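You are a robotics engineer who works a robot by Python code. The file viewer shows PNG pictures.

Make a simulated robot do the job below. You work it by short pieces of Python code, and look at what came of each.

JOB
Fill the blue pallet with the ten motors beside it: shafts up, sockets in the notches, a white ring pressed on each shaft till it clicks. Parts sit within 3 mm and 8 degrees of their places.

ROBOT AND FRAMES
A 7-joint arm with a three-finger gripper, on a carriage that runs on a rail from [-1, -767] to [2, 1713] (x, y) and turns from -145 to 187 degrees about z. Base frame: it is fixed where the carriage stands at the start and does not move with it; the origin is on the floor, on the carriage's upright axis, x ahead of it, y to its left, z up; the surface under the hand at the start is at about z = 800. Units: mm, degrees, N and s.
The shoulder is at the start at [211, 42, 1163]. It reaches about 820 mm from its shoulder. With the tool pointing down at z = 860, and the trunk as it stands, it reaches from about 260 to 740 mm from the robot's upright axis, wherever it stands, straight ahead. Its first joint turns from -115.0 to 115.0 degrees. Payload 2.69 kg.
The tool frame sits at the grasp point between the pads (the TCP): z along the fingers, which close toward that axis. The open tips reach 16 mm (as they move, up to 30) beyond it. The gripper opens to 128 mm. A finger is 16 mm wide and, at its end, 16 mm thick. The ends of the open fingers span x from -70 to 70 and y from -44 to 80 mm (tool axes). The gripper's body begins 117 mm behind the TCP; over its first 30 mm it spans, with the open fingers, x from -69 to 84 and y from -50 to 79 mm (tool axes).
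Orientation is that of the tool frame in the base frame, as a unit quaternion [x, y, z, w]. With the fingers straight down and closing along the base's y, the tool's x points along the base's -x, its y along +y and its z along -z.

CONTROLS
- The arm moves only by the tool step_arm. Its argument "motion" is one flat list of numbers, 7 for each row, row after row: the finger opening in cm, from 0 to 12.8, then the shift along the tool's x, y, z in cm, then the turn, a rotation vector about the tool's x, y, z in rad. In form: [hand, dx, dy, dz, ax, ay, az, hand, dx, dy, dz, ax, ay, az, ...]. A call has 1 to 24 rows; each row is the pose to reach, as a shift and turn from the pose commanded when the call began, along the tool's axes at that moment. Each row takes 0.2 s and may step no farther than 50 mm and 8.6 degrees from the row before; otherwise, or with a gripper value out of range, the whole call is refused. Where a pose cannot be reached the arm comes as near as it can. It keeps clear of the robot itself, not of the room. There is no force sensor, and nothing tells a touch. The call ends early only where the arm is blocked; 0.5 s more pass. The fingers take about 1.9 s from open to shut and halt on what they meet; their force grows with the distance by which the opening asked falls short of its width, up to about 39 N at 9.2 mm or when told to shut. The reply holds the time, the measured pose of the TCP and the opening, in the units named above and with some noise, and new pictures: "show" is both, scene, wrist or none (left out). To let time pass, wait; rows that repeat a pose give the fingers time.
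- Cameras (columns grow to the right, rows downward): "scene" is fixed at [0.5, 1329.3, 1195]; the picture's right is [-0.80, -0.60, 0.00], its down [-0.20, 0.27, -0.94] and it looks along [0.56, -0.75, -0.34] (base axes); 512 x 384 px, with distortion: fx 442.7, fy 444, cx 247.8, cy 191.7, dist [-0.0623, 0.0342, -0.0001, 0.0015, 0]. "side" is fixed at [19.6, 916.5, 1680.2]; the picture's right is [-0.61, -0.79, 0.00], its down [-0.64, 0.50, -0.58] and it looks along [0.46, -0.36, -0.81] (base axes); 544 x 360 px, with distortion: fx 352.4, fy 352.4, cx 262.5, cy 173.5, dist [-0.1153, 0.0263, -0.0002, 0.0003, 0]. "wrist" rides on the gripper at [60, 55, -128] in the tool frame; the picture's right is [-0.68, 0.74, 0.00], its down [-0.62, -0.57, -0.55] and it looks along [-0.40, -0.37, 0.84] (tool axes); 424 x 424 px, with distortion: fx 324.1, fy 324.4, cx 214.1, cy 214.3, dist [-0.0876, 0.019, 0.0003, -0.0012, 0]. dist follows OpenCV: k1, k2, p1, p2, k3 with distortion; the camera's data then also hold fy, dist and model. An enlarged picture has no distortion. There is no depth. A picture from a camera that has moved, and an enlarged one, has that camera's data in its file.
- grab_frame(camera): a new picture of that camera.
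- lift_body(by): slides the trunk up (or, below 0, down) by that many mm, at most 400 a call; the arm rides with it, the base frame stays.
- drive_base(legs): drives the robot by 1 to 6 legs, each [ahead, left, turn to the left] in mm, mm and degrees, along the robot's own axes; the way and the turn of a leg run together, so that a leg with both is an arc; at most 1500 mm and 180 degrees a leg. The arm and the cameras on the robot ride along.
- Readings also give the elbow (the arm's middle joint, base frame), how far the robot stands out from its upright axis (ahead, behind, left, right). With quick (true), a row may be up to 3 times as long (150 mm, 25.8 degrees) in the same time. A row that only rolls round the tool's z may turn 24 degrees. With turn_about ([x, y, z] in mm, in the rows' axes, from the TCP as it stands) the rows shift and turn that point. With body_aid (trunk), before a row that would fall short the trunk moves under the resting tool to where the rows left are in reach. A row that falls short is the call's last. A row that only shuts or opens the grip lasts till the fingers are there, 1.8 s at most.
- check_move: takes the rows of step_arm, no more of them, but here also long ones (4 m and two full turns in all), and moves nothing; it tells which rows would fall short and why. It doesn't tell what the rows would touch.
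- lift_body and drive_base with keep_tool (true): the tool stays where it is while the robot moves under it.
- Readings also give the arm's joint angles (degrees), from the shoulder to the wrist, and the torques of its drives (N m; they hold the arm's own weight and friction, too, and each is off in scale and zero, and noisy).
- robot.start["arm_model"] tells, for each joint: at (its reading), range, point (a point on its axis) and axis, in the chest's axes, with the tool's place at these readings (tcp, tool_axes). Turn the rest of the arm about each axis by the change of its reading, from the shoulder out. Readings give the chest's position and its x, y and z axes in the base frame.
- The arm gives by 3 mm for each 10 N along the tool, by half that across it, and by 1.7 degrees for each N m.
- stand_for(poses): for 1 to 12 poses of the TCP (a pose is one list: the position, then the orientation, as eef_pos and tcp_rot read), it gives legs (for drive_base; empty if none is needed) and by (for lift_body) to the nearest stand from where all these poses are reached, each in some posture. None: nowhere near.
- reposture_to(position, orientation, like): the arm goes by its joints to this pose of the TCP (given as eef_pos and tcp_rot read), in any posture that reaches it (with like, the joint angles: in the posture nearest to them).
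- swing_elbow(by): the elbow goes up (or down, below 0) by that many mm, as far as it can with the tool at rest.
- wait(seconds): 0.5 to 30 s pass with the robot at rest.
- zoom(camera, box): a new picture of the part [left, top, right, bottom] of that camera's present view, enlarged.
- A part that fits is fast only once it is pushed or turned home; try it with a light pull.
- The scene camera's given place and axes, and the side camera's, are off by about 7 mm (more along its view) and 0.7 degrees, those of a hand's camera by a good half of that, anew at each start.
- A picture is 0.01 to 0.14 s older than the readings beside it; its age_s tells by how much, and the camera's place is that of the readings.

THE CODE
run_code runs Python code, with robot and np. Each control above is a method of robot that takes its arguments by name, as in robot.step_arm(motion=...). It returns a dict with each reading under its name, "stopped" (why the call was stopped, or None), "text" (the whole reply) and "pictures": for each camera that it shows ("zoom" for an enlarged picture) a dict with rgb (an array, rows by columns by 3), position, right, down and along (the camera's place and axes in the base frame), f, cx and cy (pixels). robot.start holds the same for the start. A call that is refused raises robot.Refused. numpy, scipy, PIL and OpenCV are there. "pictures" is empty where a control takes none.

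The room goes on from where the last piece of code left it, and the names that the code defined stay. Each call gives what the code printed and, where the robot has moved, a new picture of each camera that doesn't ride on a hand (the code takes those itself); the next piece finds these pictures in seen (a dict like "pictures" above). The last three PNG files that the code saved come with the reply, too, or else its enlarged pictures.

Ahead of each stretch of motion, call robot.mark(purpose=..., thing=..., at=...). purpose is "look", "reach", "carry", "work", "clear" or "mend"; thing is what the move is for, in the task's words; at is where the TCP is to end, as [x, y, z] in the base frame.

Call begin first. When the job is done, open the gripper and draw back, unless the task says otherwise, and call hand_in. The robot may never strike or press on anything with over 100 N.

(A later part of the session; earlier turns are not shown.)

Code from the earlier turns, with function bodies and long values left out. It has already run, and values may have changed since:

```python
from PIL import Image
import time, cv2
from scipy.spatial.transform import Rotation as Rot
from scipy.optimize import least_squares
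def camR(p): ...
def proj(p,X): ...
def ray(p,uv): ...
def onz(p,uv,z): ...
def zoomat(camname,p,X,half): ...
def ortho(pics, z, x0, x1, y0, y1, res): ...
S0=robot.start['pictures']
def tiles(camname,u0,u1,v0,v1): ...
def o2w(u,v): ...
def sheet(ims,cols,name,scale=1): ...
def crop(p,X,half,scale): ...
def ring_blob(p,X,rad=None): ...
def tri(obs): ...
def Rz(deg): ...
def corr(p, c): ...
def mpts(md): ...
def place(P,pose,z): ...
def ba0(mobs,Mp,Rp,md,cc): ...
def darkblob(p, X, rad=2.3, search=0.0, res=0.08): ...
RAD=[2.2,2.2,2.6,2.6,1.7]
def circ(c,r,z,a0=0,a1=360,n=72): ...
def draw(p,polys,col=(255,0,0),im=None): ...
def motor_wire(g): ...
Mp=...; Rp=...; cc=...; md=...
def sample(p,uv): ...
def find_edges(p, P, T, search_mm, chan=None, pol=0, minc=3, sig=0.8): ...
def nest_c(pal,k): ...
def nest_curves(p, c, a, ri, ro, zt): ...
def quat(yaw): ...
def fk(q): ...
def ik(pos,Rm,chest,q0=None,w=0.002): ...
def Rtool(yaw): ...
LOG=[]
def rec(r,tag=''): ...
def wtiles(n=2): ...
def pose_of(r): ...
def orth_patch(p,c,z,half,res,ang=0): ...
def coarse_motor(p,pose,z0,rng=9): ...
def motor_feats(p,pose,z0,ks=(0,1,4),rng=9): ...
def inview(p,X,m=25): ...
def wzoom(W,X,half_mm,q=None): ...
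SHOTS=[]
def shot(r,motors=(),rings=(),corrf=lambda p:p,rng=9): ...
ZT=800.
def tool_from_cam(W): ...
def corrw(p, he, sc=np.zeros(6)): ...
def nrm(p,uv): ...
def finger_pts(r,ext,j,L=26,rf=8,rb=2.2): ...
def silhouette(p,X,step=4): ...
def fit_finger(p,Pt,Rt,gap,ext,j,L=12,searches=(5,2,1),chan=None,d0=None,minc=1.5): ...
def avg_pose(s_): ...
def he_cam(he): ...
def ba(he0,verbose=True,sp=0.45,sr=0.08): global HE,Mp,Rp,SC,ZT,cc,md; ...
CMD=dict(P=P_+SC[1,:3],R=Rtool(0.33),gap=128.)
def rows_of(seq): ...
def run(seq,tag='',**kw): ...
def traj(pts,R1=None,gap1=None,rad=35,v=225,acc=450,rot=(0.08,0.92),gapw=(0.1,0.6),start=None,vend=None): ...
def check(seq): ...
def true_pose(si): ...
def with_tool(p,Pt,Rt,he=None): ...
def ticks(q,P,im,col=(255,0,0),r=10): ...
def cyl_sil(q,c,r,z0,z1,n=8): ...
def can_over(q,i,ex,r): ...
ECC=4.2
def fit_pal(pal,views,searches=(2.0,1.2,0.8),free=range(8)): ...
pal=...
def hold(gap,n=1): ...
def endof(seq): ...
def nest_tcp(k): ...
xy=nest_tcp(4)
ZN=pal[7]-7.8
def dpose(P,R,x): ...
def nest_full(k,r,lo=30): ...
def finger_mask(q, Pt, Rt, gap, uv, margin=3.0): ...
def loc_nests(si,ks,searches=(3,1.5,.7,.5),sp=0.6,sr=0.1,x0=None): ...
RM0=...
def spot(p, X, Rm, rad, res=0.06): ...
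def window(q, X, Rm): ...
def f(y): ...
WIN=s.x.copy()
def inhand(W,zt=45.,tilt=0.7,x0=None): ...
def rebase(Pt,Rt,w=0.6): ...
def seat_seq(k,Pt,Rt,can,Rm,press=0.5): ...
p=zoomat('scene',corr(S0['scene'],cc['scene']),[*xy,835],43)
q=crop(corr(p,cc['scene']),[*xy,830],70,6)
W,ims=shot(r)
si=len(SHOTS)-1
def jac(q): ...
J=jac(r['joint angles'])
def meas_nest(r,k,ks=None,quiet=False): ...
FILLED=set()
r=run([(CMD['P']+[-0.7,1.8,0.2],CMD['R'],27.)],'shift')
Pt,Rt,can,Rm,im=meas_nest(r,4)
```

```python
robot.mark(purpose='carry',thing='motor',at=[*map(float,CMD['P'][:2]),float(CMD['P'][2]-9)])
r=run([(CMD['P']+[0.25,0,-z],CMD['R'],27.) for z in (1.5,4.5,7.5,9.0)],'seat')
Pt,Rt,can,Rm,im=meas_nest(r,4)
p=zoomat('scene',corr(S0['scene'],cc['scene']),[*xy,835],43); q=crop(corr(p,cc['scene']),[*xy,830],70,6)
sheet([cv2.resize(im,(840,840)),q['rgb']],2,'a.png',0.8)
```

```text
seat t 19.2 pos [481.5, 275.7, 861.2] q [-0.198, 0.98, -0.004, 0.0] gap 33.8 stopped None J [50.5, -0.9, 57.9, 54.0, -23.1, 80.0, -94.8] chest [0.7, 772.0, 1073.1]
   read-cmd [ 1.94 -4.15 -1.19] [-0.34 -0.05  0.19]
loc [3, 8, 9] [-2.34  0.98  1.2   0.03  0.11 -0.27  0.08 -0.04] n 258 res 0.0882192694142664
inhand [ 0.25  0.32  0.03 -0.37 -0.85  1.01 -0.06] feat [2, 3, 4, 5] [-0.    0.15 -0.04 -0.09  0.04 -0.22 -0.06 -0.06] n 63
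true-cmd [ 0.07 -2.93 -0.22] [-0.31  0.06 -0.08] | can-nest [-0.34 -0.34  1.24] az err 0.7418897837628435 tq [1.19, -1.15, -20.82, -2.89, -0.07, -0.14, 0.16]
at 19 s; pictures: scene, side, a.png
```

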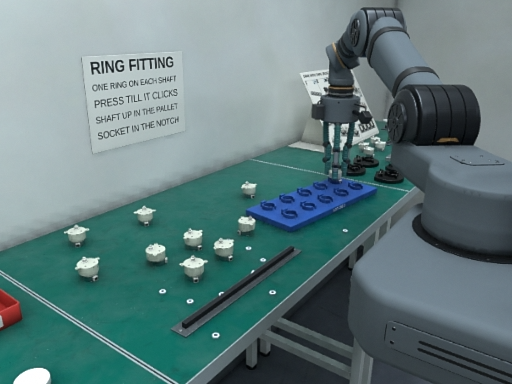

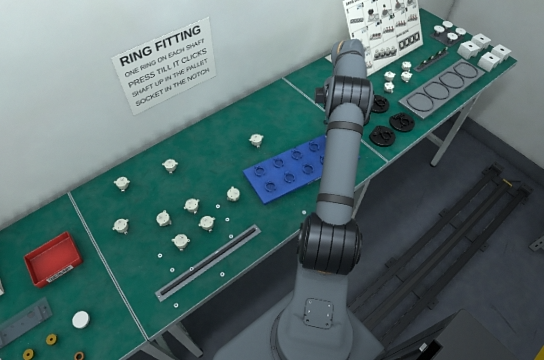

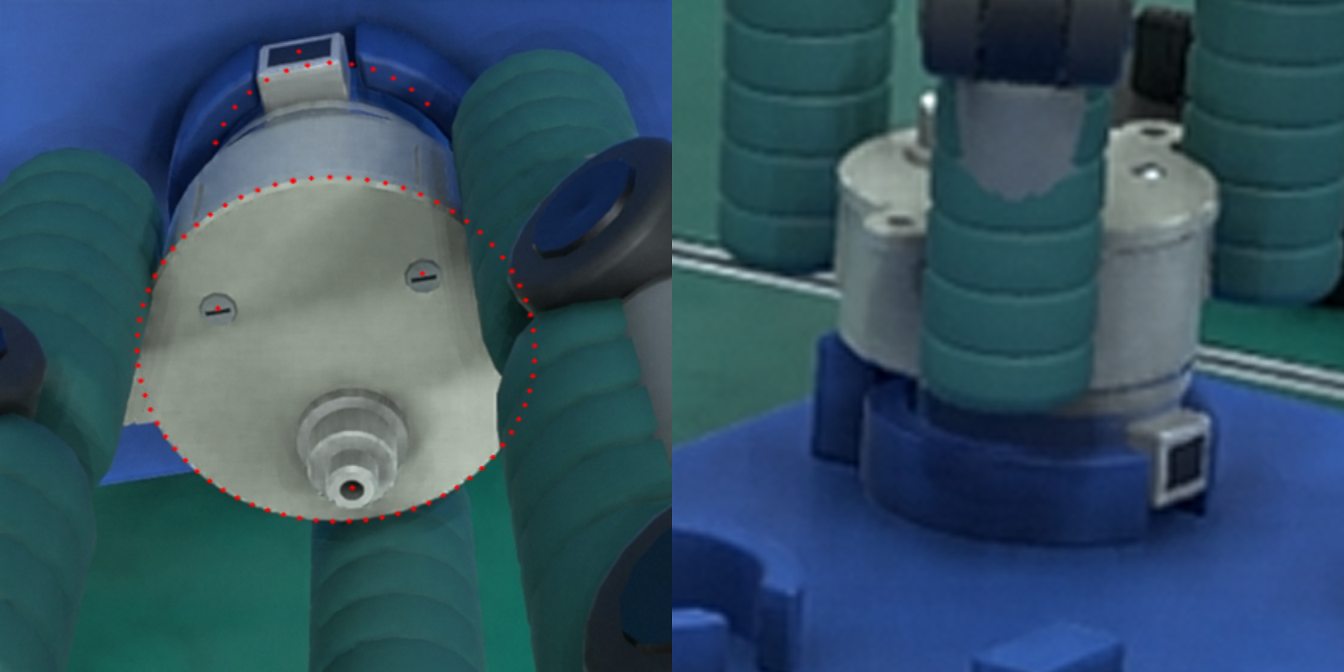

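```python
def move_map(deg,about,shift=(0,0,0)):
    global Mp,Rp,pal,cc,ZT,ZN
    R=Rz(deg); ab=np.r_[about,0]; sh=np.array(shift,float)
    T=lambda P:(np.asarray(P)-about)@R[:2,:2].T+about+sh[:2]
    Mp=Mp.copy(); Mp[:,:2]=T(Mp[:,:2]); Mp[:,2]+=deg; Rp=T(Rp); pal=pal.copy(); pal[:2]=T(pal[:2]); pal[2]+=deg; pal[7]+=sh[2]; ZT+=sh[2]; ZN+=sh[2]
    for c in cc:
        pos=S0[c]['position']+cc[c][:3]; pos2=R@(pos-ab)+ab+sh
        cc[c]=np.r_[pos2-S0[c]['position'],np.degrees((Rot.from_matrix(R)*Rot.from_rotvec(np.radians(cc[c][3:]))).as_rotvec())]
    CMD['P']=R@(CMD['P']-ab)+ab+sh; CMD['R']=R@CMD['R']
CMD['P']=CMD['P']+[0.5,-2.6,-1.2]; CMD['R']=Rot.from_rotvec(np.radians([-0.3,0.06,-0.1])).as_matrix()@CMD['R']
move_map(0.15,np.array([490,900.]),(-0.1,0,0))
def inhand(W,zt=45.,tilt=0.7,x0=None,sxy=0.4,sz=0.8,first=2.0):
    I=np.eye(3); O=np.zeros(3); p=wzoom(W,[0,0,zt-24],30,with_tool(W,O,I)); q=with_tool(p,O,I)
    def T(x,P): return (np.atleast_2d(P)-[0,0,22])@(Rot.from_rotvec(np.radians(x[3:6])).as_matrix()@RM0).T+[0,0,zt-22]+x[:3]
    x=np.zeros(7) if x0 is None else np.array(x0,float); MP=np.vstack([mpts(md),WIN]); x00=x.copy()
    for sm in(first,1.5,1,.5):
        t=np.radians(np.r_[np.arange(-42,43,3.),np.arange(125,236,3.)]); U=np.stack([np.cos(t),np.sin(t),0*t],1); Tn=np.stack([-np.sin(t),np.cos(t),0*t],1)
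        Rm=Rot.from_rotvec(np.radians(x[3:6])).as_matrix()@RM0
        idx,e,n,sc=find_edges(q,T(x,U*(17.5+x[6])+[0,0,md[4]]),Tn@Rm.T,sm,chan=(1,0,0),minc=1.5,pol=1); U=U[idx]
        F=[]
        for k,rad in((2,1.6),(3,1.6),(4,1.0),(5,0)):
            X=T(x,MP[k])[0]; uv=window(q,X,Rm) if k==5 else darkblob(q,X,RAD[k]) if sm>0.6 else spot(q,X,Rm,rad)
            if uv is not None and sm<=1.5: F.append((k,uv))
        def f(y):
            r=((proj(q,T(y,U*(17.5+y[6])+[0,0,md[4]]))-e)*n).sum(1)/sc/(0.3*sm)
            rf=np.concatenate([(proj(q,T(y,MP[k]))[0]-uv)/sc/(0.12*sm) for k,uv in F]) if F else np.zeros(0)
            r=np.sign(r)*np.sqrt(np.log1p(r*r)); rf=np.sign(rf)*3*np.sqrt(np.log1p(rf*rf/9))
            return np.r_[rf,r,y[:2]/sxy,y[2]/sz,(y[3:5]-x00[3:5])/tilt,y[5]/5,(y[6]-0.07)/0.05]
        s=least_squares(f,x); x=s.x
    im=np.clip(p['rgb']*1.4,0,255).astype(np.uint8)
    ticks(q,T(x,np.vstack([circ((0,0),17.5+x[6],md[4]),MP[2:],circ((ECC,0),12.2,0.3,-60,60,13)])),im,r=14)
    Rm=Rot.from_rotvec(np.radians(x[3:6])).as_matrix()@RM0
    print('inhand',x,'feat',[k for k,_ in F],s.fun[:2*len(F)]*0.12*sm,'n',len(U)); return T(x,[ECC,0,0])[0],Rm,im
def release_and_reach(i,zc=905,gap=48):
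    robot.mark(purpose='clear',thing='motor',at=[*map(float,CMD['P'][:2]),float(zc)])
    run([(CMD['P']+[0,0,-0.5],CMD['R'],float(gap))],'open')
    tgt=np.r_[Mp[i,:2],ZT+45]
    seq=traj([[*CMD['P'][:2],zc],[*tgt[:2],zc-8],tgt],Rtool(Mp[i,2]-150),rad=22,rot=(0.15,0.8))
    robot.mark(purpose='reach',thing='motor',at=[*map(float,tgt)])
    r=run(seq,'around m%d'%i); return r
def see_motor(r,i):
    W,_=shot(r); can,Rm,im=inhand(W,sxy=3,sz=1.0,tilt=0.2,first=3.0); c=can-Rm@[ECC,0,0]
    d=CMD['R']@(c-[0,0,45]); da=np.degrees(np.arctan2(*(CMD['R']@Rm)[1::-1,0]))-np.degrees(np.arctan2(*(CMD['R']@RM0)[1::-1,0])); print('motor offset',d,'turn',da); return d,da,im
FILLED.add(4)
r=release_and_reach(1); d,da,im=see_motor(r,1)
p=zoomat('scene',corr(S0['scene'],cc['scene']),[*nest_c(pal,4),830],43); p2=zoomat('side',corr(S0['side'],cc['side']),[*nest_c(pal,4),830],43)
sheet([im,p['rgb'],p2['rgb']],3,'a.png')
```

```text
open t 20.0 pos [481.5, 275.7, 861.2] q [-0.197, 0.98, -0.004, 0.0] gap 48.1 stopped None J [50.5, -0.9, 57.9, 54.0, -23.0, 80.0, -94.8] chest [0.7, 772.0, 1073.1]
   read-cmd [-0.09 -1.53  0.51] [-0.04 -0.11  0.03]
around m1 t 24.5 pos [607.8, 956.3, 846.3] q [-0.27, 0.963, -0.001, 0.002] gap 48.1 stopped None J [-5.0, -18.2, 44.6, 87.0, -15.2, 56.2, -22.6] chest [0.6, 772.0, 1073.1]
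   read-cmd [-2.9  -0.11  1.61] [-0.05 -0.25  0.11]
inhand [-2.88 -1.64  0.84 -0.08  0.12 -0.03  0.06] feat [2, 3, 4, 5] [-0.05 -0.1   0.05 -0.11 -0.02 -0.17 -0.01 -0.05] n 66
motor offset [ 3.25  0.09 -0.84] turn 0.030680889278301038
at 24 s; pictures: scene, side, a.png
```

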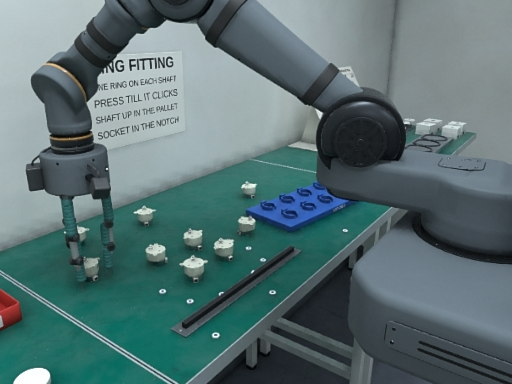

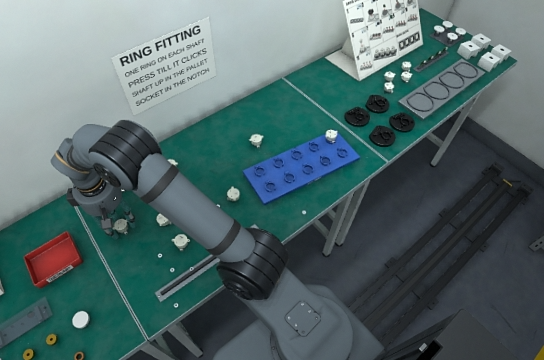

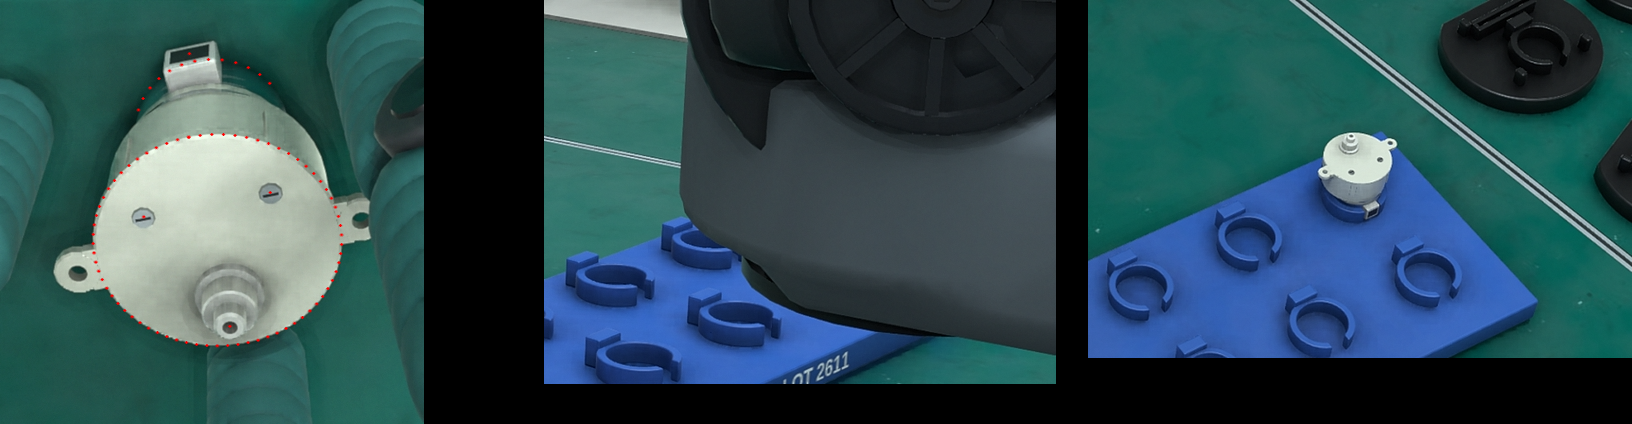

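```python
def settle(t=0.5):
    r=rec(robot.wait(seconds=t),'wait'); P,R=pose_of(r); print('   read-cmd',P-CMD['P'],np.degrees(Rot.from_matrix(R@CMD['R'].T).as_rotvec())); return r
r=settle(); d,da,im=see_motor(r,1); P_,R_=avg_pose(SHOTS[-1]); print(P_-CMD['P'],np.degrees(Rot.from_matrix(R_@CMD['R'].T).as_rotvec()))
for s_ in SHOTS[2:]: print(s_['r']['time'],s_['W']['age_s'],tool_from_cam(s_['W'])[0]-s_['r']['eef_pos'])
```

```text
wait t 25.0 pos [607.7, 956.3, 846.1] q [-0.27, 0.963, 0.0, 0.004] gap 48.1 stopped None J [-4.9, -18.2, 44.5, 87.1, -15.1, 56.0, -22.6] chest [0.7, 772.0, 1073.1]
   read-cmd [-3.   -0.11  1.41] [ 0.12 -0.44  0.11]
inhand [-3.06 -1.66  0.92 -0.1   0.17 -0.06  0.06] feat [2, 3, 4, 5] [-0.06 -0.11  0.05 -0.1  -0.02 -0.18 -0.01 -0.05] n 66
motor offset [ 3.4   0.17 -0.92] turn 0.062242088597486145
[-2.75 -0.16  0.62] [ 0.08 -0.48  0.11]
8.2 0.12 [ 2.06 -1.81 -0.57]
14.5 0.117 [ 1.34 -0.8   0.8 ]
15.6 0.1 [-1.48  0.48  0.31]
16.5 0.117 [ 0.27 -0.52  1.12]
17.5 0.116 [-0.85  0.54  1.3 ]
18.1 0.133 [ 0.12  2.   -0.76]
19.2 0.132 [ 0.95  0.49 -0.45]
24.5 0.114 [ 0.47 -0.09 -1.6 ]
25.0 0.124 [ 0.5  -0.1  -1.58]
at 25 s; pictures: scene, side, 273_zoom.png
```

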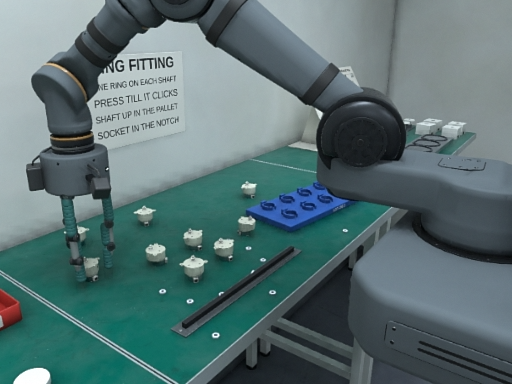

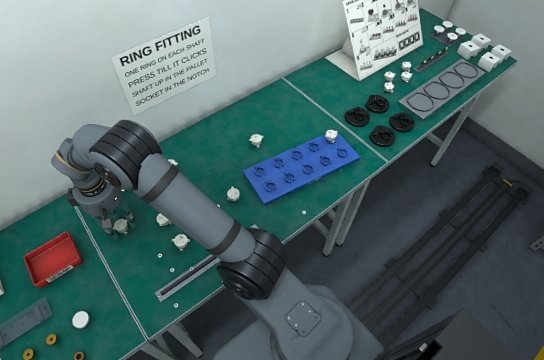

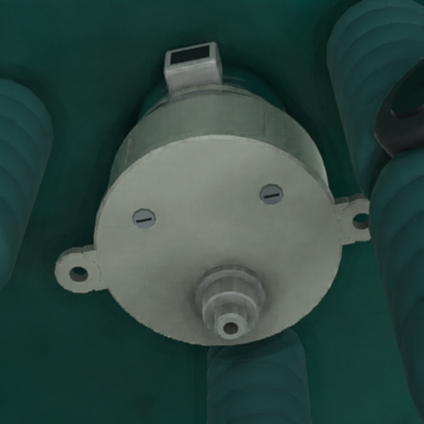

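```python
CHAIN=[]
def run(seq,tag='',**kw):
    for k in range(0,len(seq),24):
        part=seq[k:k+24]; P0,R0=CMD['P'].copy(),CMD['R'].copy(); r=robot.step_arm(motion=rows_of(part),**kw)
        CMD.update(P=np.array(part[-1][0],float),R=part[-1][1],gap=part[-1][2]); rec(r,tag); LOG[-1][1]['cmd']=(CMD['P'].copy(),CMD['R'].copy())
        CHAIN.append((len(LOG)-1,[((np.asarray(P)-P0)@R0,R0.T@R) for P,R,_ in part]))
        P,R=pose_of(r); print('   read-cmd',P-CMD['P'],np.degrees(Rot.from_matrix(R@CMD['R'].T).as_rotvec()),'tq',r['joint torques'])
        if r['stopped'] or 'short' in r['text']: print(r['text']); raise RuntimeError('stopped')
    return r
def grip_motor(d,da):
    P=CMD['P']+d; R=Rz(da)@CMD['R']; seq=[(P,R,CMD['gap'])] if np.linalg.norm(d)>1.2 else []
    r=run(seq+[(P,R,27.)],'grip'); assert 32<r['finger_gap']<36.5; return r
def carry(k,zc=905,hover=13,off=(0,0,0)):
    xy=nest_tcp(k)+np.array(off[:2]); tgt=np.r_[xy,ZN+45.3+hover+off[2]]
    seq=traj([[*CMD['P'][:2],zc],[*xy,zc],tgt],Rtool(pal[2]-150),rad=20,rot=(0.15,0.8))
    robot.mark(purpose='carry',thing='motor',at=[*map(float,xy),float(ZN+45)])
    return run(seq,'over n%d'%k)
r=grip_motor(d,da)
CMD['P']=CMD['P']-np.array([2.0,0.1,-0.6]); CMD['R']=Rot.from_rotvec(np.radians([0.03,-0.15,0.1])).as_matrix()@CMD['R']
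r=carry(3); Pt,Rt,can,Rm,im=meas_nest(r,3)
r=settle(); Pt,Rt,can,Rm,im=meas_nest(r,3); Image.fromarray(im).save('a.png')
```

```text
grip t 26.2 pos [610.3, 954.4, 844.4] q [-0.27, 0.963, 0.0, 0.004] gap 34.1 stopped None J [-5.0, -17.9, 45.2, 85.9, -15.3, 56.6, -23.0] chest [0.7, 772.0, 1073.1]
   read-cmd [-3.8  -2.18  0.63] [ 0.12 -0.44  0.05] tq [1.26, -1.24, -17.88, -2.57, -0.1, -0.03, 0.11]
over n3 t 30.6 pos [494.3, 341.6, 875.4] q [-0.182, 0.983, -0.002, 0.0] gap 34.1 stopped None J [46.8, -2.2, 46.9, 73.9, -19.2, 69.2, -84.1] chest [0.8, 772.0, 1072.8]
   read-cmd [ 2.56 -0.9   1.25] [-0.23 -0.04  0.01] tq [1.04, -1.52, -18.64, -3.01, -0.23, 0.03, 0.17]
loc [2, 7, 8, 9] [-1.61 -0.07 -0.15  0.02  0.04 -0.1   0.12 -0.05] n 340 res 0.07041681050421948
inhand [ 0.06 -0.03 -0.09 -0.08  0.45  0.06  0.09] feat [2, 3, 4, 5] [-0.06 -0.07  0.06 -0.09 -0.02 -0.17 -0.01 -0.07] n 64
true-cmd [ 0.62 -0.62  0.75] [-0.29 -0.1  -0.07] | can-nest [ 0.48 -0.92 14.16] az err -0.13022665579813975 tq [1.04, -1.52, -18.64, -3.01, -0.23, 0.03, 0.17]
wait t 31.1 pos [494.4, 341.7, 875.5] q [-0.181, 0.983, -0.004, 0.0] gap 34.1 stopped None J [46.7, -2.2, 46.9, 73.9, -19.2, 69.2, -84.1] chest [0.7, 772.0, 1072.8]
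   read-cmd [ 2.66 -0.8   1.35] [-0.45 -0.08 -0.11]
loc [2, 7, 8, 9] [-1.08  0.38 -0.56  0.09  0.05 -0.    0.11 -0.05] n 341 res 0.06534697228564952
inhand [ 0.06 -0.03 -0.09 -0.08  0.45  0.05  0.09] feat [2, 3, 4, 5] [-0.07 -0.07  0.06 -0.09 -0.02 -0.17 -0.01 -0.07] n 64
true-cmd [ 1.27 -0.06  0.45] [-0.33 -0.11 -0.02] | can-nest [ 1.14 -0.4  13.86] az err -0.07701340301619553 tq [1.47, -1.28, -18.89, -2.96, -0.14, -0.01, 0.11]
at 31 s; pictures: scene, side, a.png
```

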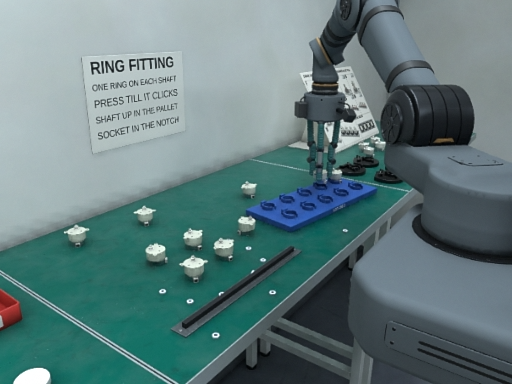

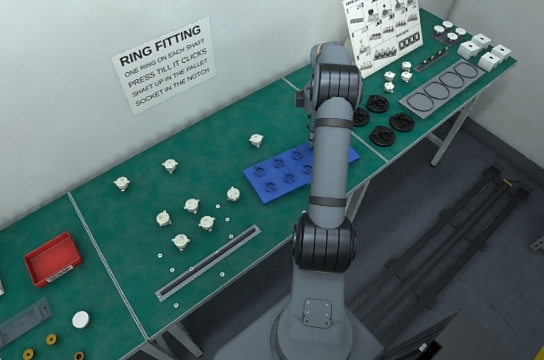

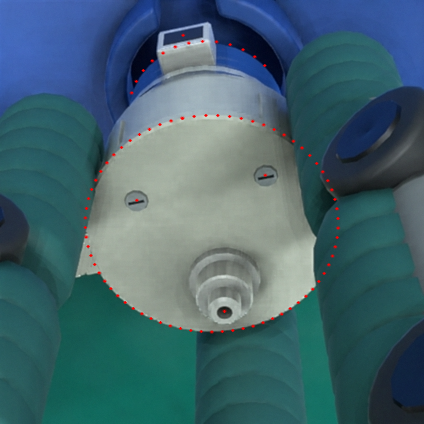

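```python
def correct_to(k,Pt,Rt,can,Rm,hs):
    az=np.degrees(np.arctan2(*(Rt@Rm)[1::-1,0])); dR=Rz(pal[2]-az); d=np.r_[nest_c(pal,k),ZN]-(Pt+dR@Rt@can); print('corr',d,pal[2]-az)
    return [(CMD['P']+d+[0,0,h],dR@CMD['R'],CMD['gap']) for h in hs]
r=run(correct_to(3,Pt,Rt,can,Rm,(11,9.5)),'lower'); r=settle(); Pt,Rt,can,Rm,im=meas_nest(r,3); Image.fromarray(im).save('a.png')
```

```text
corr [ -1.14   0.4  -13.86] 0.07701340301619553
lower t 31.8 pos [492.3, 343.5, 869.2] q [-0.182, 0.983, -0.002, 0.0] gap 34.1 stopped None J [46.8, -2.2, 47.1, 75.0, -18.7, 67.6, -83.7] chest [0.7, 772.0, 1072.8]
   read-cmd [ 1.7   0.6  -0.59] [-0.23 -0.04 -0.07] tq [0.98, -1.34, -19.29, -2.73, -0.09, -0.11, 0.17]
wait t 32.3 pos [492.6, 343.6, 869.5] q [-0.182, 0.983, -0.002, 0.0] gap 34.1 stopped None J [46.8, -2.2, 47.0, 75.0, -18.7, 67.7, -83.7] chest [0.7, 772.0, 1072.8]
   read-cmd [ 2.    0.7  -0.29] [-0.23 -0.04 -0.07]
loc [2, 7, 8, 9] [-1.04 -0.8  -0.34  0.01  0.02 -0.08  0.12 -0.06] n 344 res 0.06602986772067551
inhand [ 0.06 -0.03 -0.09 -0.08  0.45  0.06  0.09] feat [2, 3, 4, 5] [-0.06 -0.07  0.06 -0.09 -0.02 -0.17 -0.01 -0.07] n 64
true-cmd [ 0.84  0.2  -0.61] [-0.26 -0.06 -0.08] | can-nest [-0.47  0.32  8.44] az err -0.06496208463767061 tq [1.23, -1.23, -18.65, -3.07, -0.15, 0.0, 0.14]
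at 32 s; pictures: scene, side, a.png
```

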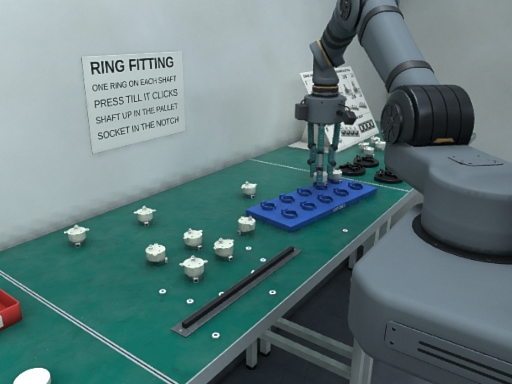

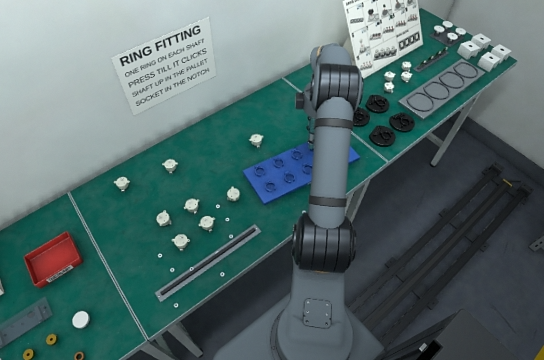

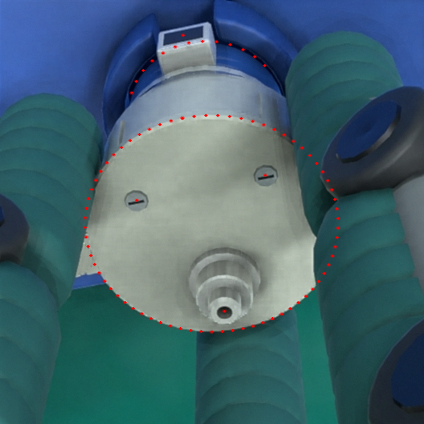

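```python
r=run(correct_to(3,Pt,Rt,can,Rm,(7.5,4,1,-0.7)),'seat'); Pt,Rt,can,Rm,im=meas_nest(r,3); Image.fromarray(im).save('a.png')
```

```text
corr [ 0.47 -0.31 -8.44] 0.06496208463767061
seat t 33.3 pos [491.5, 342.9, 860.7] q [-0.182, 0.983, -0.003, 0.0] gap 34.1 stopped None J [46.7, -2.1, 47.9, 75.5, -18.2, 66.1, -83.2] chest [0.7, 772.0, 1072.8]
   read-cmd [0.42 0.31 0.05] [-0.34 -0.06 -0.14] tq [1.18, -1.1, -19.27, -2.77, -0.07, -0.13, 0.18]
loc [2, 7, 8, 9] [ 0.34 -0.1   0.53  0.04  0.08 -0.04  0.11 -0.04] n 345 res 0.06411574362040957
inhand [ 0.06 -0.03 -0.09 -0.09  0.46  0.07  0.09] feat [2, 3, 4, 5] [-0.06 -0.07  0.06 -0.09 -0.03 -0.17 -0.02 -0.07] n 64
true-cmd [0.37 0.1  0.83] [-0.3  -0.07 -0.12] | can-nest [-0.47 -0.13  0.74] az err -0.05037016973076902 tq [1.18, -1.1, -19.27, -2.77, -0.07, -0.13, 0.18]
at 33 s; pictures: scene, side, a.png
```

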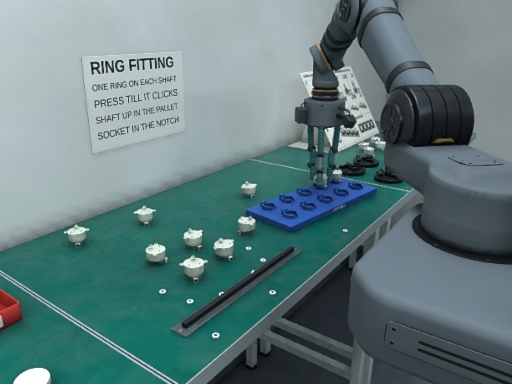

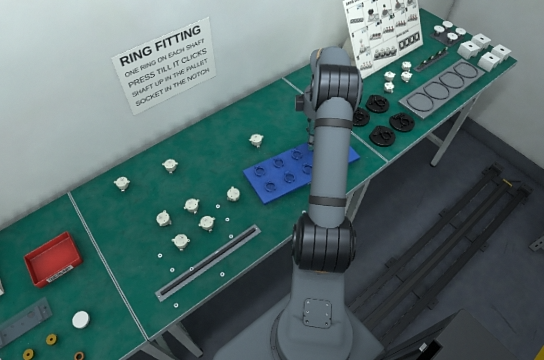

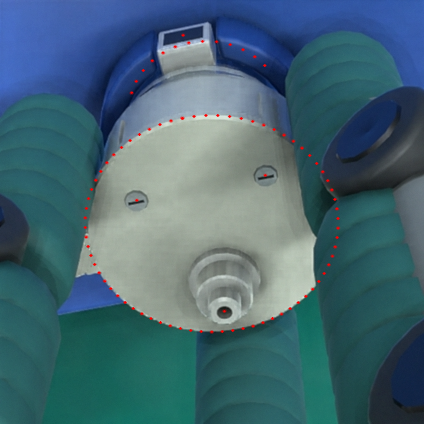

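```python
FILLED.add(3); rebase(Pt-[0,0,0.6],Rt,0.3)
r=release_and_reach(7); d,da,im=see_motor(r,7)
assert np.linalg.norm(d)<5 and abs(da)<4
r=grip_motor(d,da); CMD['P']=CMD['P']-d*0.6
r=carry(2,hover=12); r=settle(); Pt,Rt,can,Rm,im2=meas_nest(r,2); sheet([im,im2],2,'a.png')
```

```text
open t 34.1 pos [491.0, 344.3, 860.6] q [-0.183, 0.983, 0.0, -0.003] gap 48.0 stopped None J [46.8, -2.1, 48.5, 74.4, -18.5, 67.2, -83.7] chest [0.7, 772.0, 1072.8]
   read-cmd [-0.44  1.61  0.22] [0.03 0.36 0.01] tq [1.24, -1.28, -19.22, -2.68, -0.13, -0.1, 0.15]
around m7 t 37.6 pos [710.0, 740.6, 845.1] q [0.05, 0.999, 0.0, -0.002] gap 48.0 stopped None J [8.5, -7.1, 60.5, 52.7, -22.5, 79.2, -17.8] chest [0.6, 772.0, 1072.8]
   read-cmd [ 0.26 -1.05  0.41] [ 0.01  0.23 -0.11] tq [1.47, -2.03, -20.75, -2.83, -0.03, -0.06, 0.15]
inhand [-0.3  -0.08 -0.06 -0.   -0.12 -0.26  0.1 ] feat [2, 3, 4, 5] [-0.03 -0.06  0.07 -0.07 -0.02 -0.16 -0.03 -0.1 ] n 66
motor offset [ 0.34 -0.11  0.06] turn 0.2646105748057437
grip t 38.6 pos [709.9, 740.6, 844.9] q [0.047, 0.999, 0.0, -0.001] gap 34.0 stopped None J [8.6, -7.2, 60.4, 52.9, -22.4, 79.0, -18.2] chest [0.7, 772.0, 1072.8]
   read-cmd [-0.17 -0.94  0.15] [ 0.01  0.11 -0.03] tq [1.29, -1.24, -20.95, -3.1, -0.11, -0.06, 0.12]
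over n2 t 41.9 pos [504.1, 407.1, 873.7] q [-0.183, 0.983, 0.0, 0.0] gap 34.0 stopped None J [44.3, -6.2, 40.2, 87.8, -16.3, 60.9, -75.4] chest [-0.1, 772.2, 1073.3]
   read-cmd [ 2.   -0.58  0.55] [ 0.   -0.    0.12] tq [1.29, -1.62, -17.44, -3.0, -0.24, 0.07, 0.08]
wait t 42.4 pos [503.8, 406.9, 873.2] q [-0.183, 0.983, 0.001, 0.0] gap 34.0 stopped None J [44.3, -6.2, 40.3, 87.8, -16.3, 60.8, -75.4] chest [-0.1, 772.2, 1073.3]
   read-cmd [ 1.7  -0.78  0.05] [0.11 0.02 0.12]
loc [1, 6, 7, 8] [-1.    0.48 -0.03  0.01  0.11 -0.05  0.13 -0.06] n 344 res 0.06130666166816186
inhand [-0.01  0.01  0.09 -0.09 -0.02  2.21  0.09] feat [2, 3, 4, 5] [-0.06 -0.06  0.05 -0.07 -0.01 -0.17 -0.01 -0.08] n 63
true-cmd [ 0.98  0.26 -0.8 ] [0.12 0.03 0.17] | can-nest [ 0.98  0.55 11.42] az err -2.0439793275314173 tq [1.28, -1.29, -17.46, -2.64, -0.12, -0.05, 0.12]
at 42 s; pictures: scene, side, a.png
```

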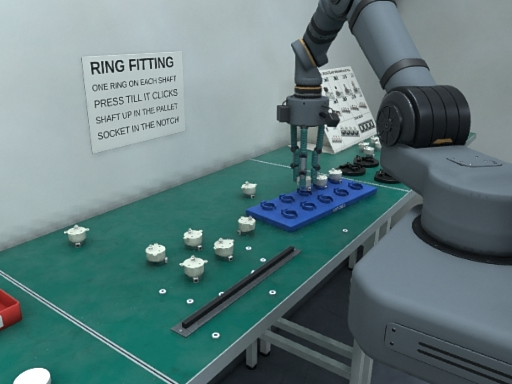

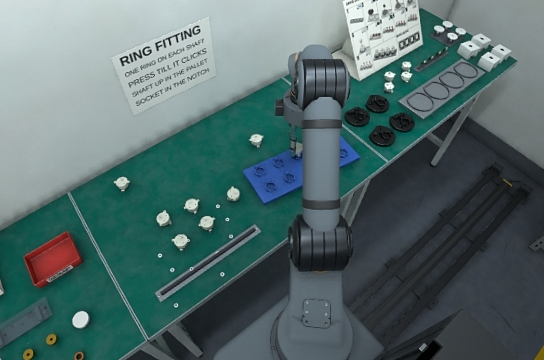

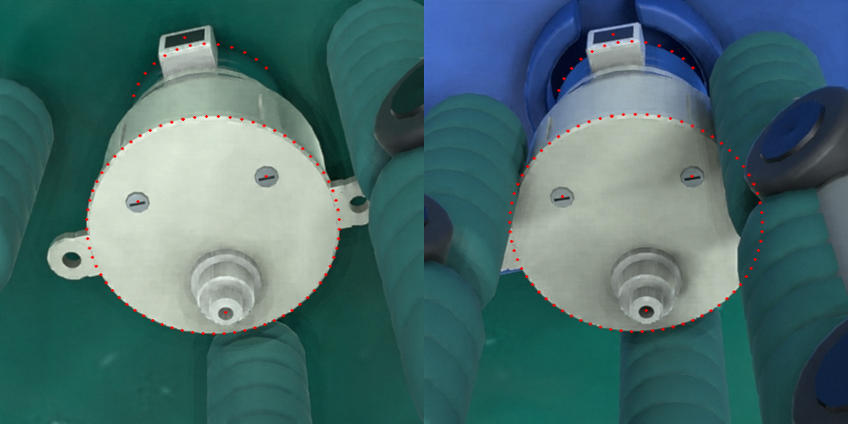

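```python
r=run(correct_to(2,Pt,Rt,can,Rm,(10.5,9,6,2,-0.7)),'seat'); Pt,Rt,can,Rm,im=meas_nest(r,2); Image.fromarray(im).save('a.png')
def lean(deg,az): return Rot.from_rotvec(np.radians(deg)*np.array([np.sin(np.radians(az)),-np.cos(np.radians(az)),0])).as_matrix()
az2=np.degrees(np.arctan2(Mp[2,1]-772,Mp[2,0]-61)); print(Mp[2],az2,np.hypot(Mp[2,1]-772,Mp[2,0]-61))
for deg in (2,3,4,5):
    R2=lean(deg,az2)@Rtool(Mp[2,2]-150); g2=np.r_[Mp[2,:2],ZT+22]-R2@[0,0,23]
    print(deg,R2[:,2],g2); check([(CMD['P']+[0,0,45],CMD['R'],48),(g2-R2@[0,0,45],R2,48),(g2-R2@[0,0,20],R2,48),(g2,R2,48)])
```

```text
corr [ -0.94  -0.4  -11.42] 2.0439793275314173
seat t 43.6 pos [502.1, 407.1, 862.1] q [-0.201, 0.98, 0.0, -0.001] gap 34.0 stopped None J [44.6, -6.4, 41.3, 88.9, -15.5, 58.3, -76.5] chest [0.0, 772.2, 1073.3]
   read-cmd [ 0.95 -0.18  1.06] [-0.02  0.11  0.16] tq [1.26, -1.25, -17.93, -2.49, -0.06, -0.08, 0.15]
loc [1, 6, 7, 8] [-1.04  1.34 -0.24  0.1   0.06 -0.11  0.12 -0.05] n 352 res 0.0687954804466197
inhand [-0.01  0.06  0.06 -0.11 -0.38  1.72  0.05] feat [2, 3, 4, 5] [-0.03  0.17  0.01 -0.07  0.03 -0.19 -0.05 -0.04] n 63
true-cmd [0.46 0.5  0.52] [ 0.15  0.09 -0.03] | can-nest [-0.44  0.34  0.63] az err 0.2950391745003458 tq [1.26, -1.25, -17.93, -2.49, -0.06, -0.08, 0.15]
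[741.54 891.09 145.23] 9.925877887487216 690.878878951693
2 [ 0.03  0.01 -1.  ] [740.75 890.95 844.68]
would fall short: row 2 (row 2: the arm is stretched; short by 10.0 mm and 0.0 degrees; another posture of the arm reaches the last pose; with body_aid the robot looks for a place from which the rows are in reach)
3 [ 0.05  0.01 -1.  ] [740.35 890.88 844.66]
every row is in reach
4 [ 0.07  0.01 -1.  ] [739.96 890.81 844.63]
every row is in reach
5 [ 0.09  0.02 -1.  ] [739.56 890.74 844.6 ]
every row is in reach
at 44 s; pictures: scene, side, a.png
```

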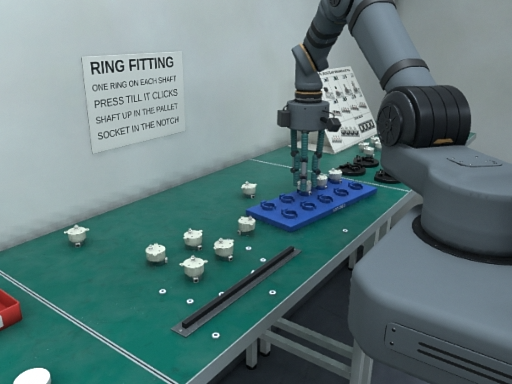

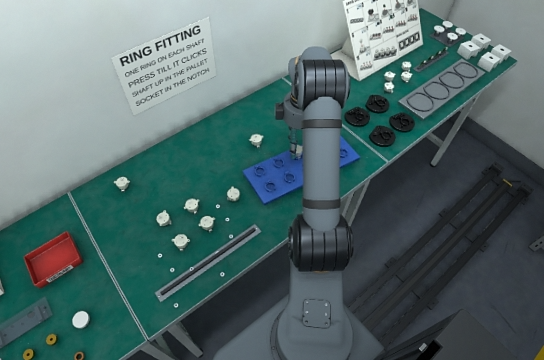

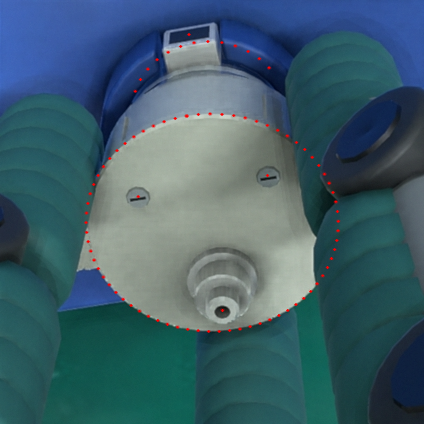

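```python
FILLED.add(2); rebase(Pt-[0,0,0.6],Rt,0.3)
robot.mark(purpose='clear',thing='motor',at=[*map(float,CMD['P'][:2]),905.])
run([(CMD['P']+[0,0,-0.5],CMD['R'],48.)],'open')
R2=lean(4,az2)@Rtool(Mp[2,2]-150); g2=np.r_[Mp[2,:2],ZT+22]-R2@[0,0,23]
seq=traj([[*CMD['P'][:2],905],g2-R2@[0,0,50],g2],R2,rad=22,rot=(0.15,0.7),v=200); print(len(seq)); 
c=robot.check_move(motion=rows_of(seq)); print(c['text']); assert 'every row' in c['text']
robot.mark(purpose='reach',thing='motor',at=[*map(float,g2)])
r=run(seq,'around m2'); W,_=shot(r)
tl=np.degrees(Rot.from_matrix(R2.T@Rtool(Mp[2,2]-150)).as_rotvec()); print(tl)
can,Rm,im=inhand(W,x0=[0,0,0,tl[0],tl[1],0,0.07],sxy=3,sz=1,tilt=0.3,first=3.)
p=zoomat('scene',corr(S0['scene'],cc['scene']),[*Mp[2,:2],830],43); sheet([im,p['rgb']],2,'a.png',1.4)
```

```text
open t 44.4 pos [502.1, 407.1, 862.2] q [-0.201, 0.98, 0.0, -0.001] gap 48.0 stopped None J [44.6, -6.4, 41.3, 88.9, -15.5, 58.3, -76.5] chest [-0.1, 772.2, 1073.3]
   read-cmd [ 0.48 -0.68  1.74] [-0.07  0.09  0.17] tq [1.18, -1.29, -17.3, -2.5, -0.14, -0.01, 0.13]
18
every row is in reach
around m2 t 48.6 pos [739.2, 890.9, 845.0] q [0.04, 0.999, 0.006, 0.035] gap 48.0 stopped None J [-4.7, -6.4, 67.6, 37.1, -24.8, 84.6, -8.3] chest [-0.2, 772.1, 1073.3]
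   read-cmd [-0.76  0.09  0.37] [-0.18 -0.1   0.18] tq [1.61, -1.75, -21.87, -3.05, -0.03, -0.28, 0.16]
[1.02 3.87 0.  ]
inhand [-0.95 -0.45  0.64  0.91  3.94  0.    0.08] feat [2, 3, 4, 5] [-0.06 -0.1   0.05 -0.1  -0.03 -0.17 -0.02 -0.07] n 66
at 49 s; pictures: scene, side, a.png
```

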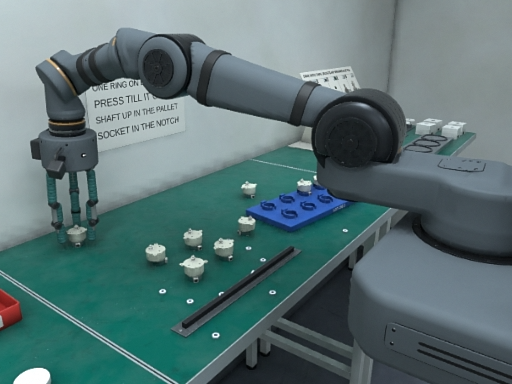

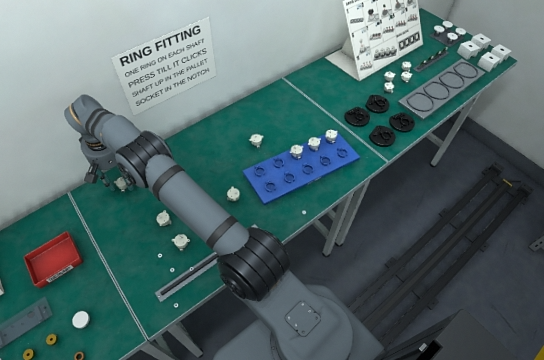

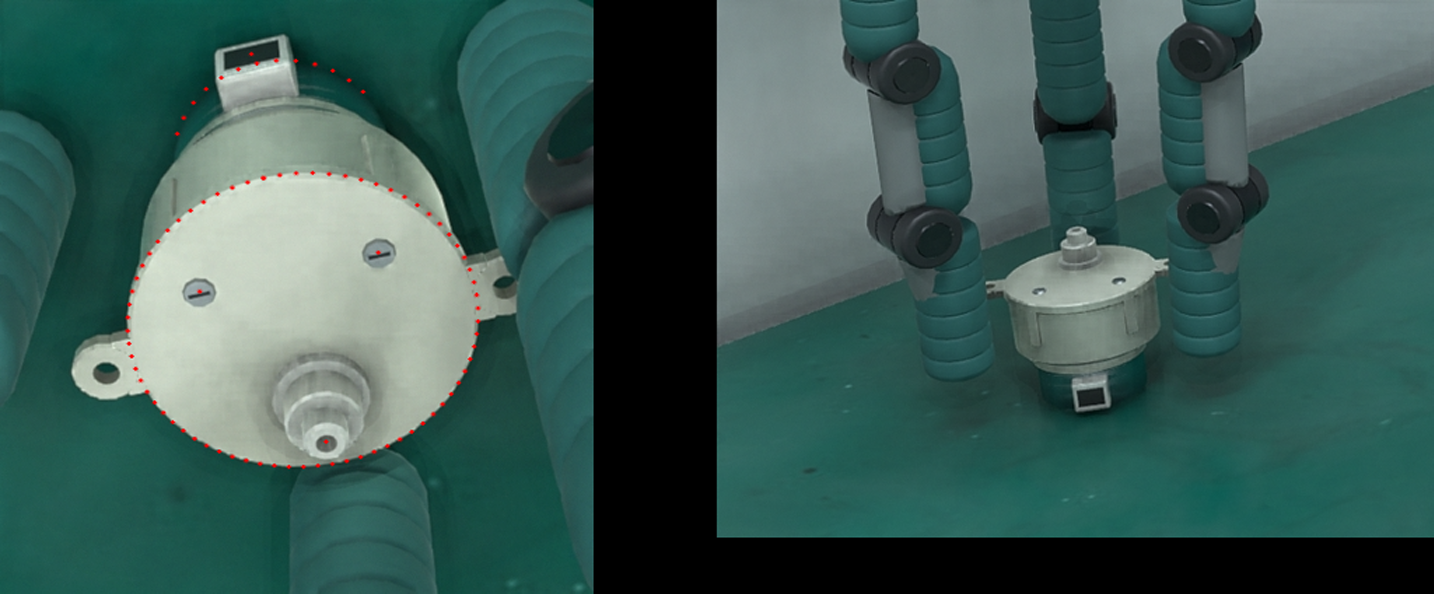

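```python
d=CMD['R']@np.array([-0.9,-0.4,0.3]); r=grip_motor(d,0); W,_=shot(r)
can,Rm,im=inhand(W,x0=[0,0,0,0.5,2,0,0.07],tilt=3); Image.fromarray(im).resize((636,636)).save('a.png')
```

```text
grip t 49.7 pos [739.7, 890.2, 844.1] q [0.04, 0.999, 0.006, 0.035] gap 34.3 stopped None J [-4.8, -6.2, 67.8, 36.6, -24.9, 84.9, -8.5] chest [-0.1, 772.2, 1073.3]
   read-cmd [-1.14 -0.14 -0.29] [-0.18 -0.1   0.18] tq [1.32, -1.37, -21.62, -3.37, -0.1, -0.18, 0.15]
inhand [ 0.36 -0.    0.74  0.82  3.8   1.61  0.09] feat [2, 3, 4, 5] [-0.07 -0.09  0.07 -0.1  -0.03 -0.18 -0.02 -0.08] n 61
at 50 s; pictures: scene, side, a.png
```

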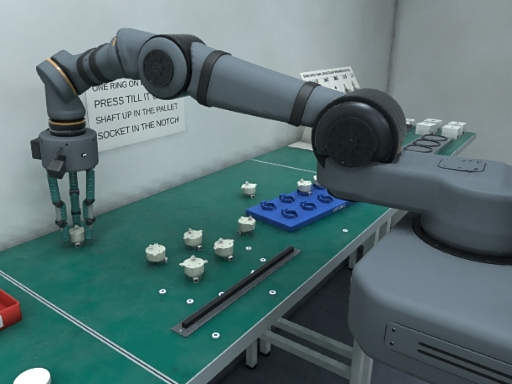

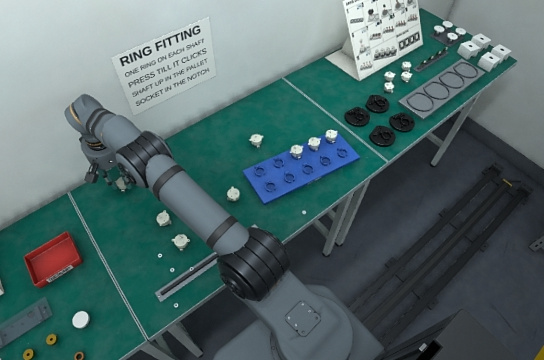

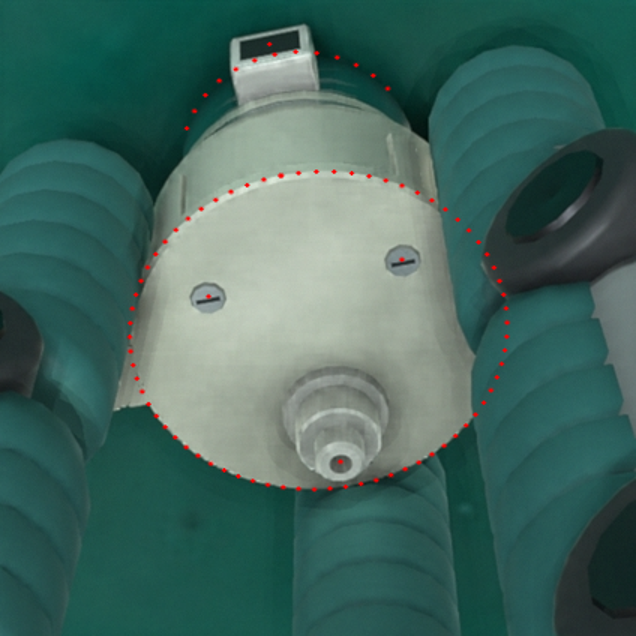

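```python
def carry2(k,can,Rm,zc=905,hover=12,off=(0,0,0),lift=None):
    R1=Rz(pal[2])@Rm.T; tgt=np.r_[nest_c(pal,k),ZN+hover]-R1@can+off
    up=[*CMD['P'][:2],zc] if lift is None else lift
    seq=traj([up,[*tgt[:2],zc],tgt],R1,rad=20,rot=(0.2,0.8))
    c=robot.check_move(motion=rows_of(seq[:24])); assert 'every row' in c['text'],c['text']
    robot.mark(purpose='carry',thing='motor',at=[*map(float,tgt-[0,0,hover])])
    return run(seq,'over n%d'%k)
def meas_nest(r,k,ks=None,x0=None,tilt=0.7):
    W,_=shot(r); si=len(SHOTS)-1
    Pt,Rt,ims=loc_nests(si,ks or [j for j in range(10) if j!=k and j not in FILLED],sp=1.2)
    can,Rm,im=inhand(W,x0=x0,tilt=tilt); cw=Pt+Rt@can
    print('true-cmd',Pt-CMD['P'],np.degrees(Rot.from_matrix(Rt@CMD['R'].T).as_rotvec()),'| can-nest',cw-np.r_[nest_c(pal,k),ZN],'az err',np.degrees(np.arctan2(*(Rt@Rm)[1::-1,0]))-pal[2],'up',(Rt@Rm)[:2,2]*57.3,'tq',r['joint torques'])
    LOG[-1][1]['true']=(Pt,Rt); return Pt,Rt,can,Rm,im
r=carry2(1,can,Rm,lift=CMD['P']+[-8,-2,58]); r=settle(); X2=[0.3,0,0.7,0.8,3.8,1.6,0.07]
Pt,Rt,can,Rm,im=meas_nest(r,1,x0=X2,tilt=3); Image.fromarray(im).resize((636,636)).save('a.png')
```

```text
over n1 t 53.1 pos [511.3, 472.5, 873.3] q [-0.196, 0.98, 0.014, 0.029] gap 33.6 stopped None J [43.7, -11.4, 34.2, 100.3, -8.8, 51.5, -71.6] chest [0.2, 771.9, 1073.8]
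   read-cmd [-0.14  0.39 -0.27] [0.06 0.28 0.04] tq [1.05, -1.19, -16.18, -2.4, -0.01, -0.13, 0.18]
wait t 53.6 pos [511.6, 472.8, 873.6] q [-0.196, 0.98, 0.014, 0.029] gap 33.6 stopped None J [43.7, -11.4, 34.2, 100.4, -8.8, 51.5, -71.5] chest [0.2, 771.9, 1073.8]
   read-cmd [0.16 0.69 0.03] [0.06 0.28 0.04]
loc [0, 5, 6, 7] [-0.73  0.26 -0.04 -0.02  0.11 -0.13  0.11 -0.06] n 346 res 0.06177248176933123
inhand [ 0.29 -0.    0.72  0.73  3.65  1.58  0.08] feat [2, 3, 4, 5] [-0.05 -0.    0.03 -0.1  -0.02 -0.18 -0.04 -0.07] n 62
true-cmd [ 0.41  1.57 -0.36] [-0.02  0.35 -0.06] | can-nest [ 0.24  1.63 11.68] az err -0.0313152487924242 up [ 0.24 -0.12] tq [1.27, -1.38, -16.0, -2.63, -0.07, 0.01, 0.14]
at 54 s; pictures: scene, side, a.png
```

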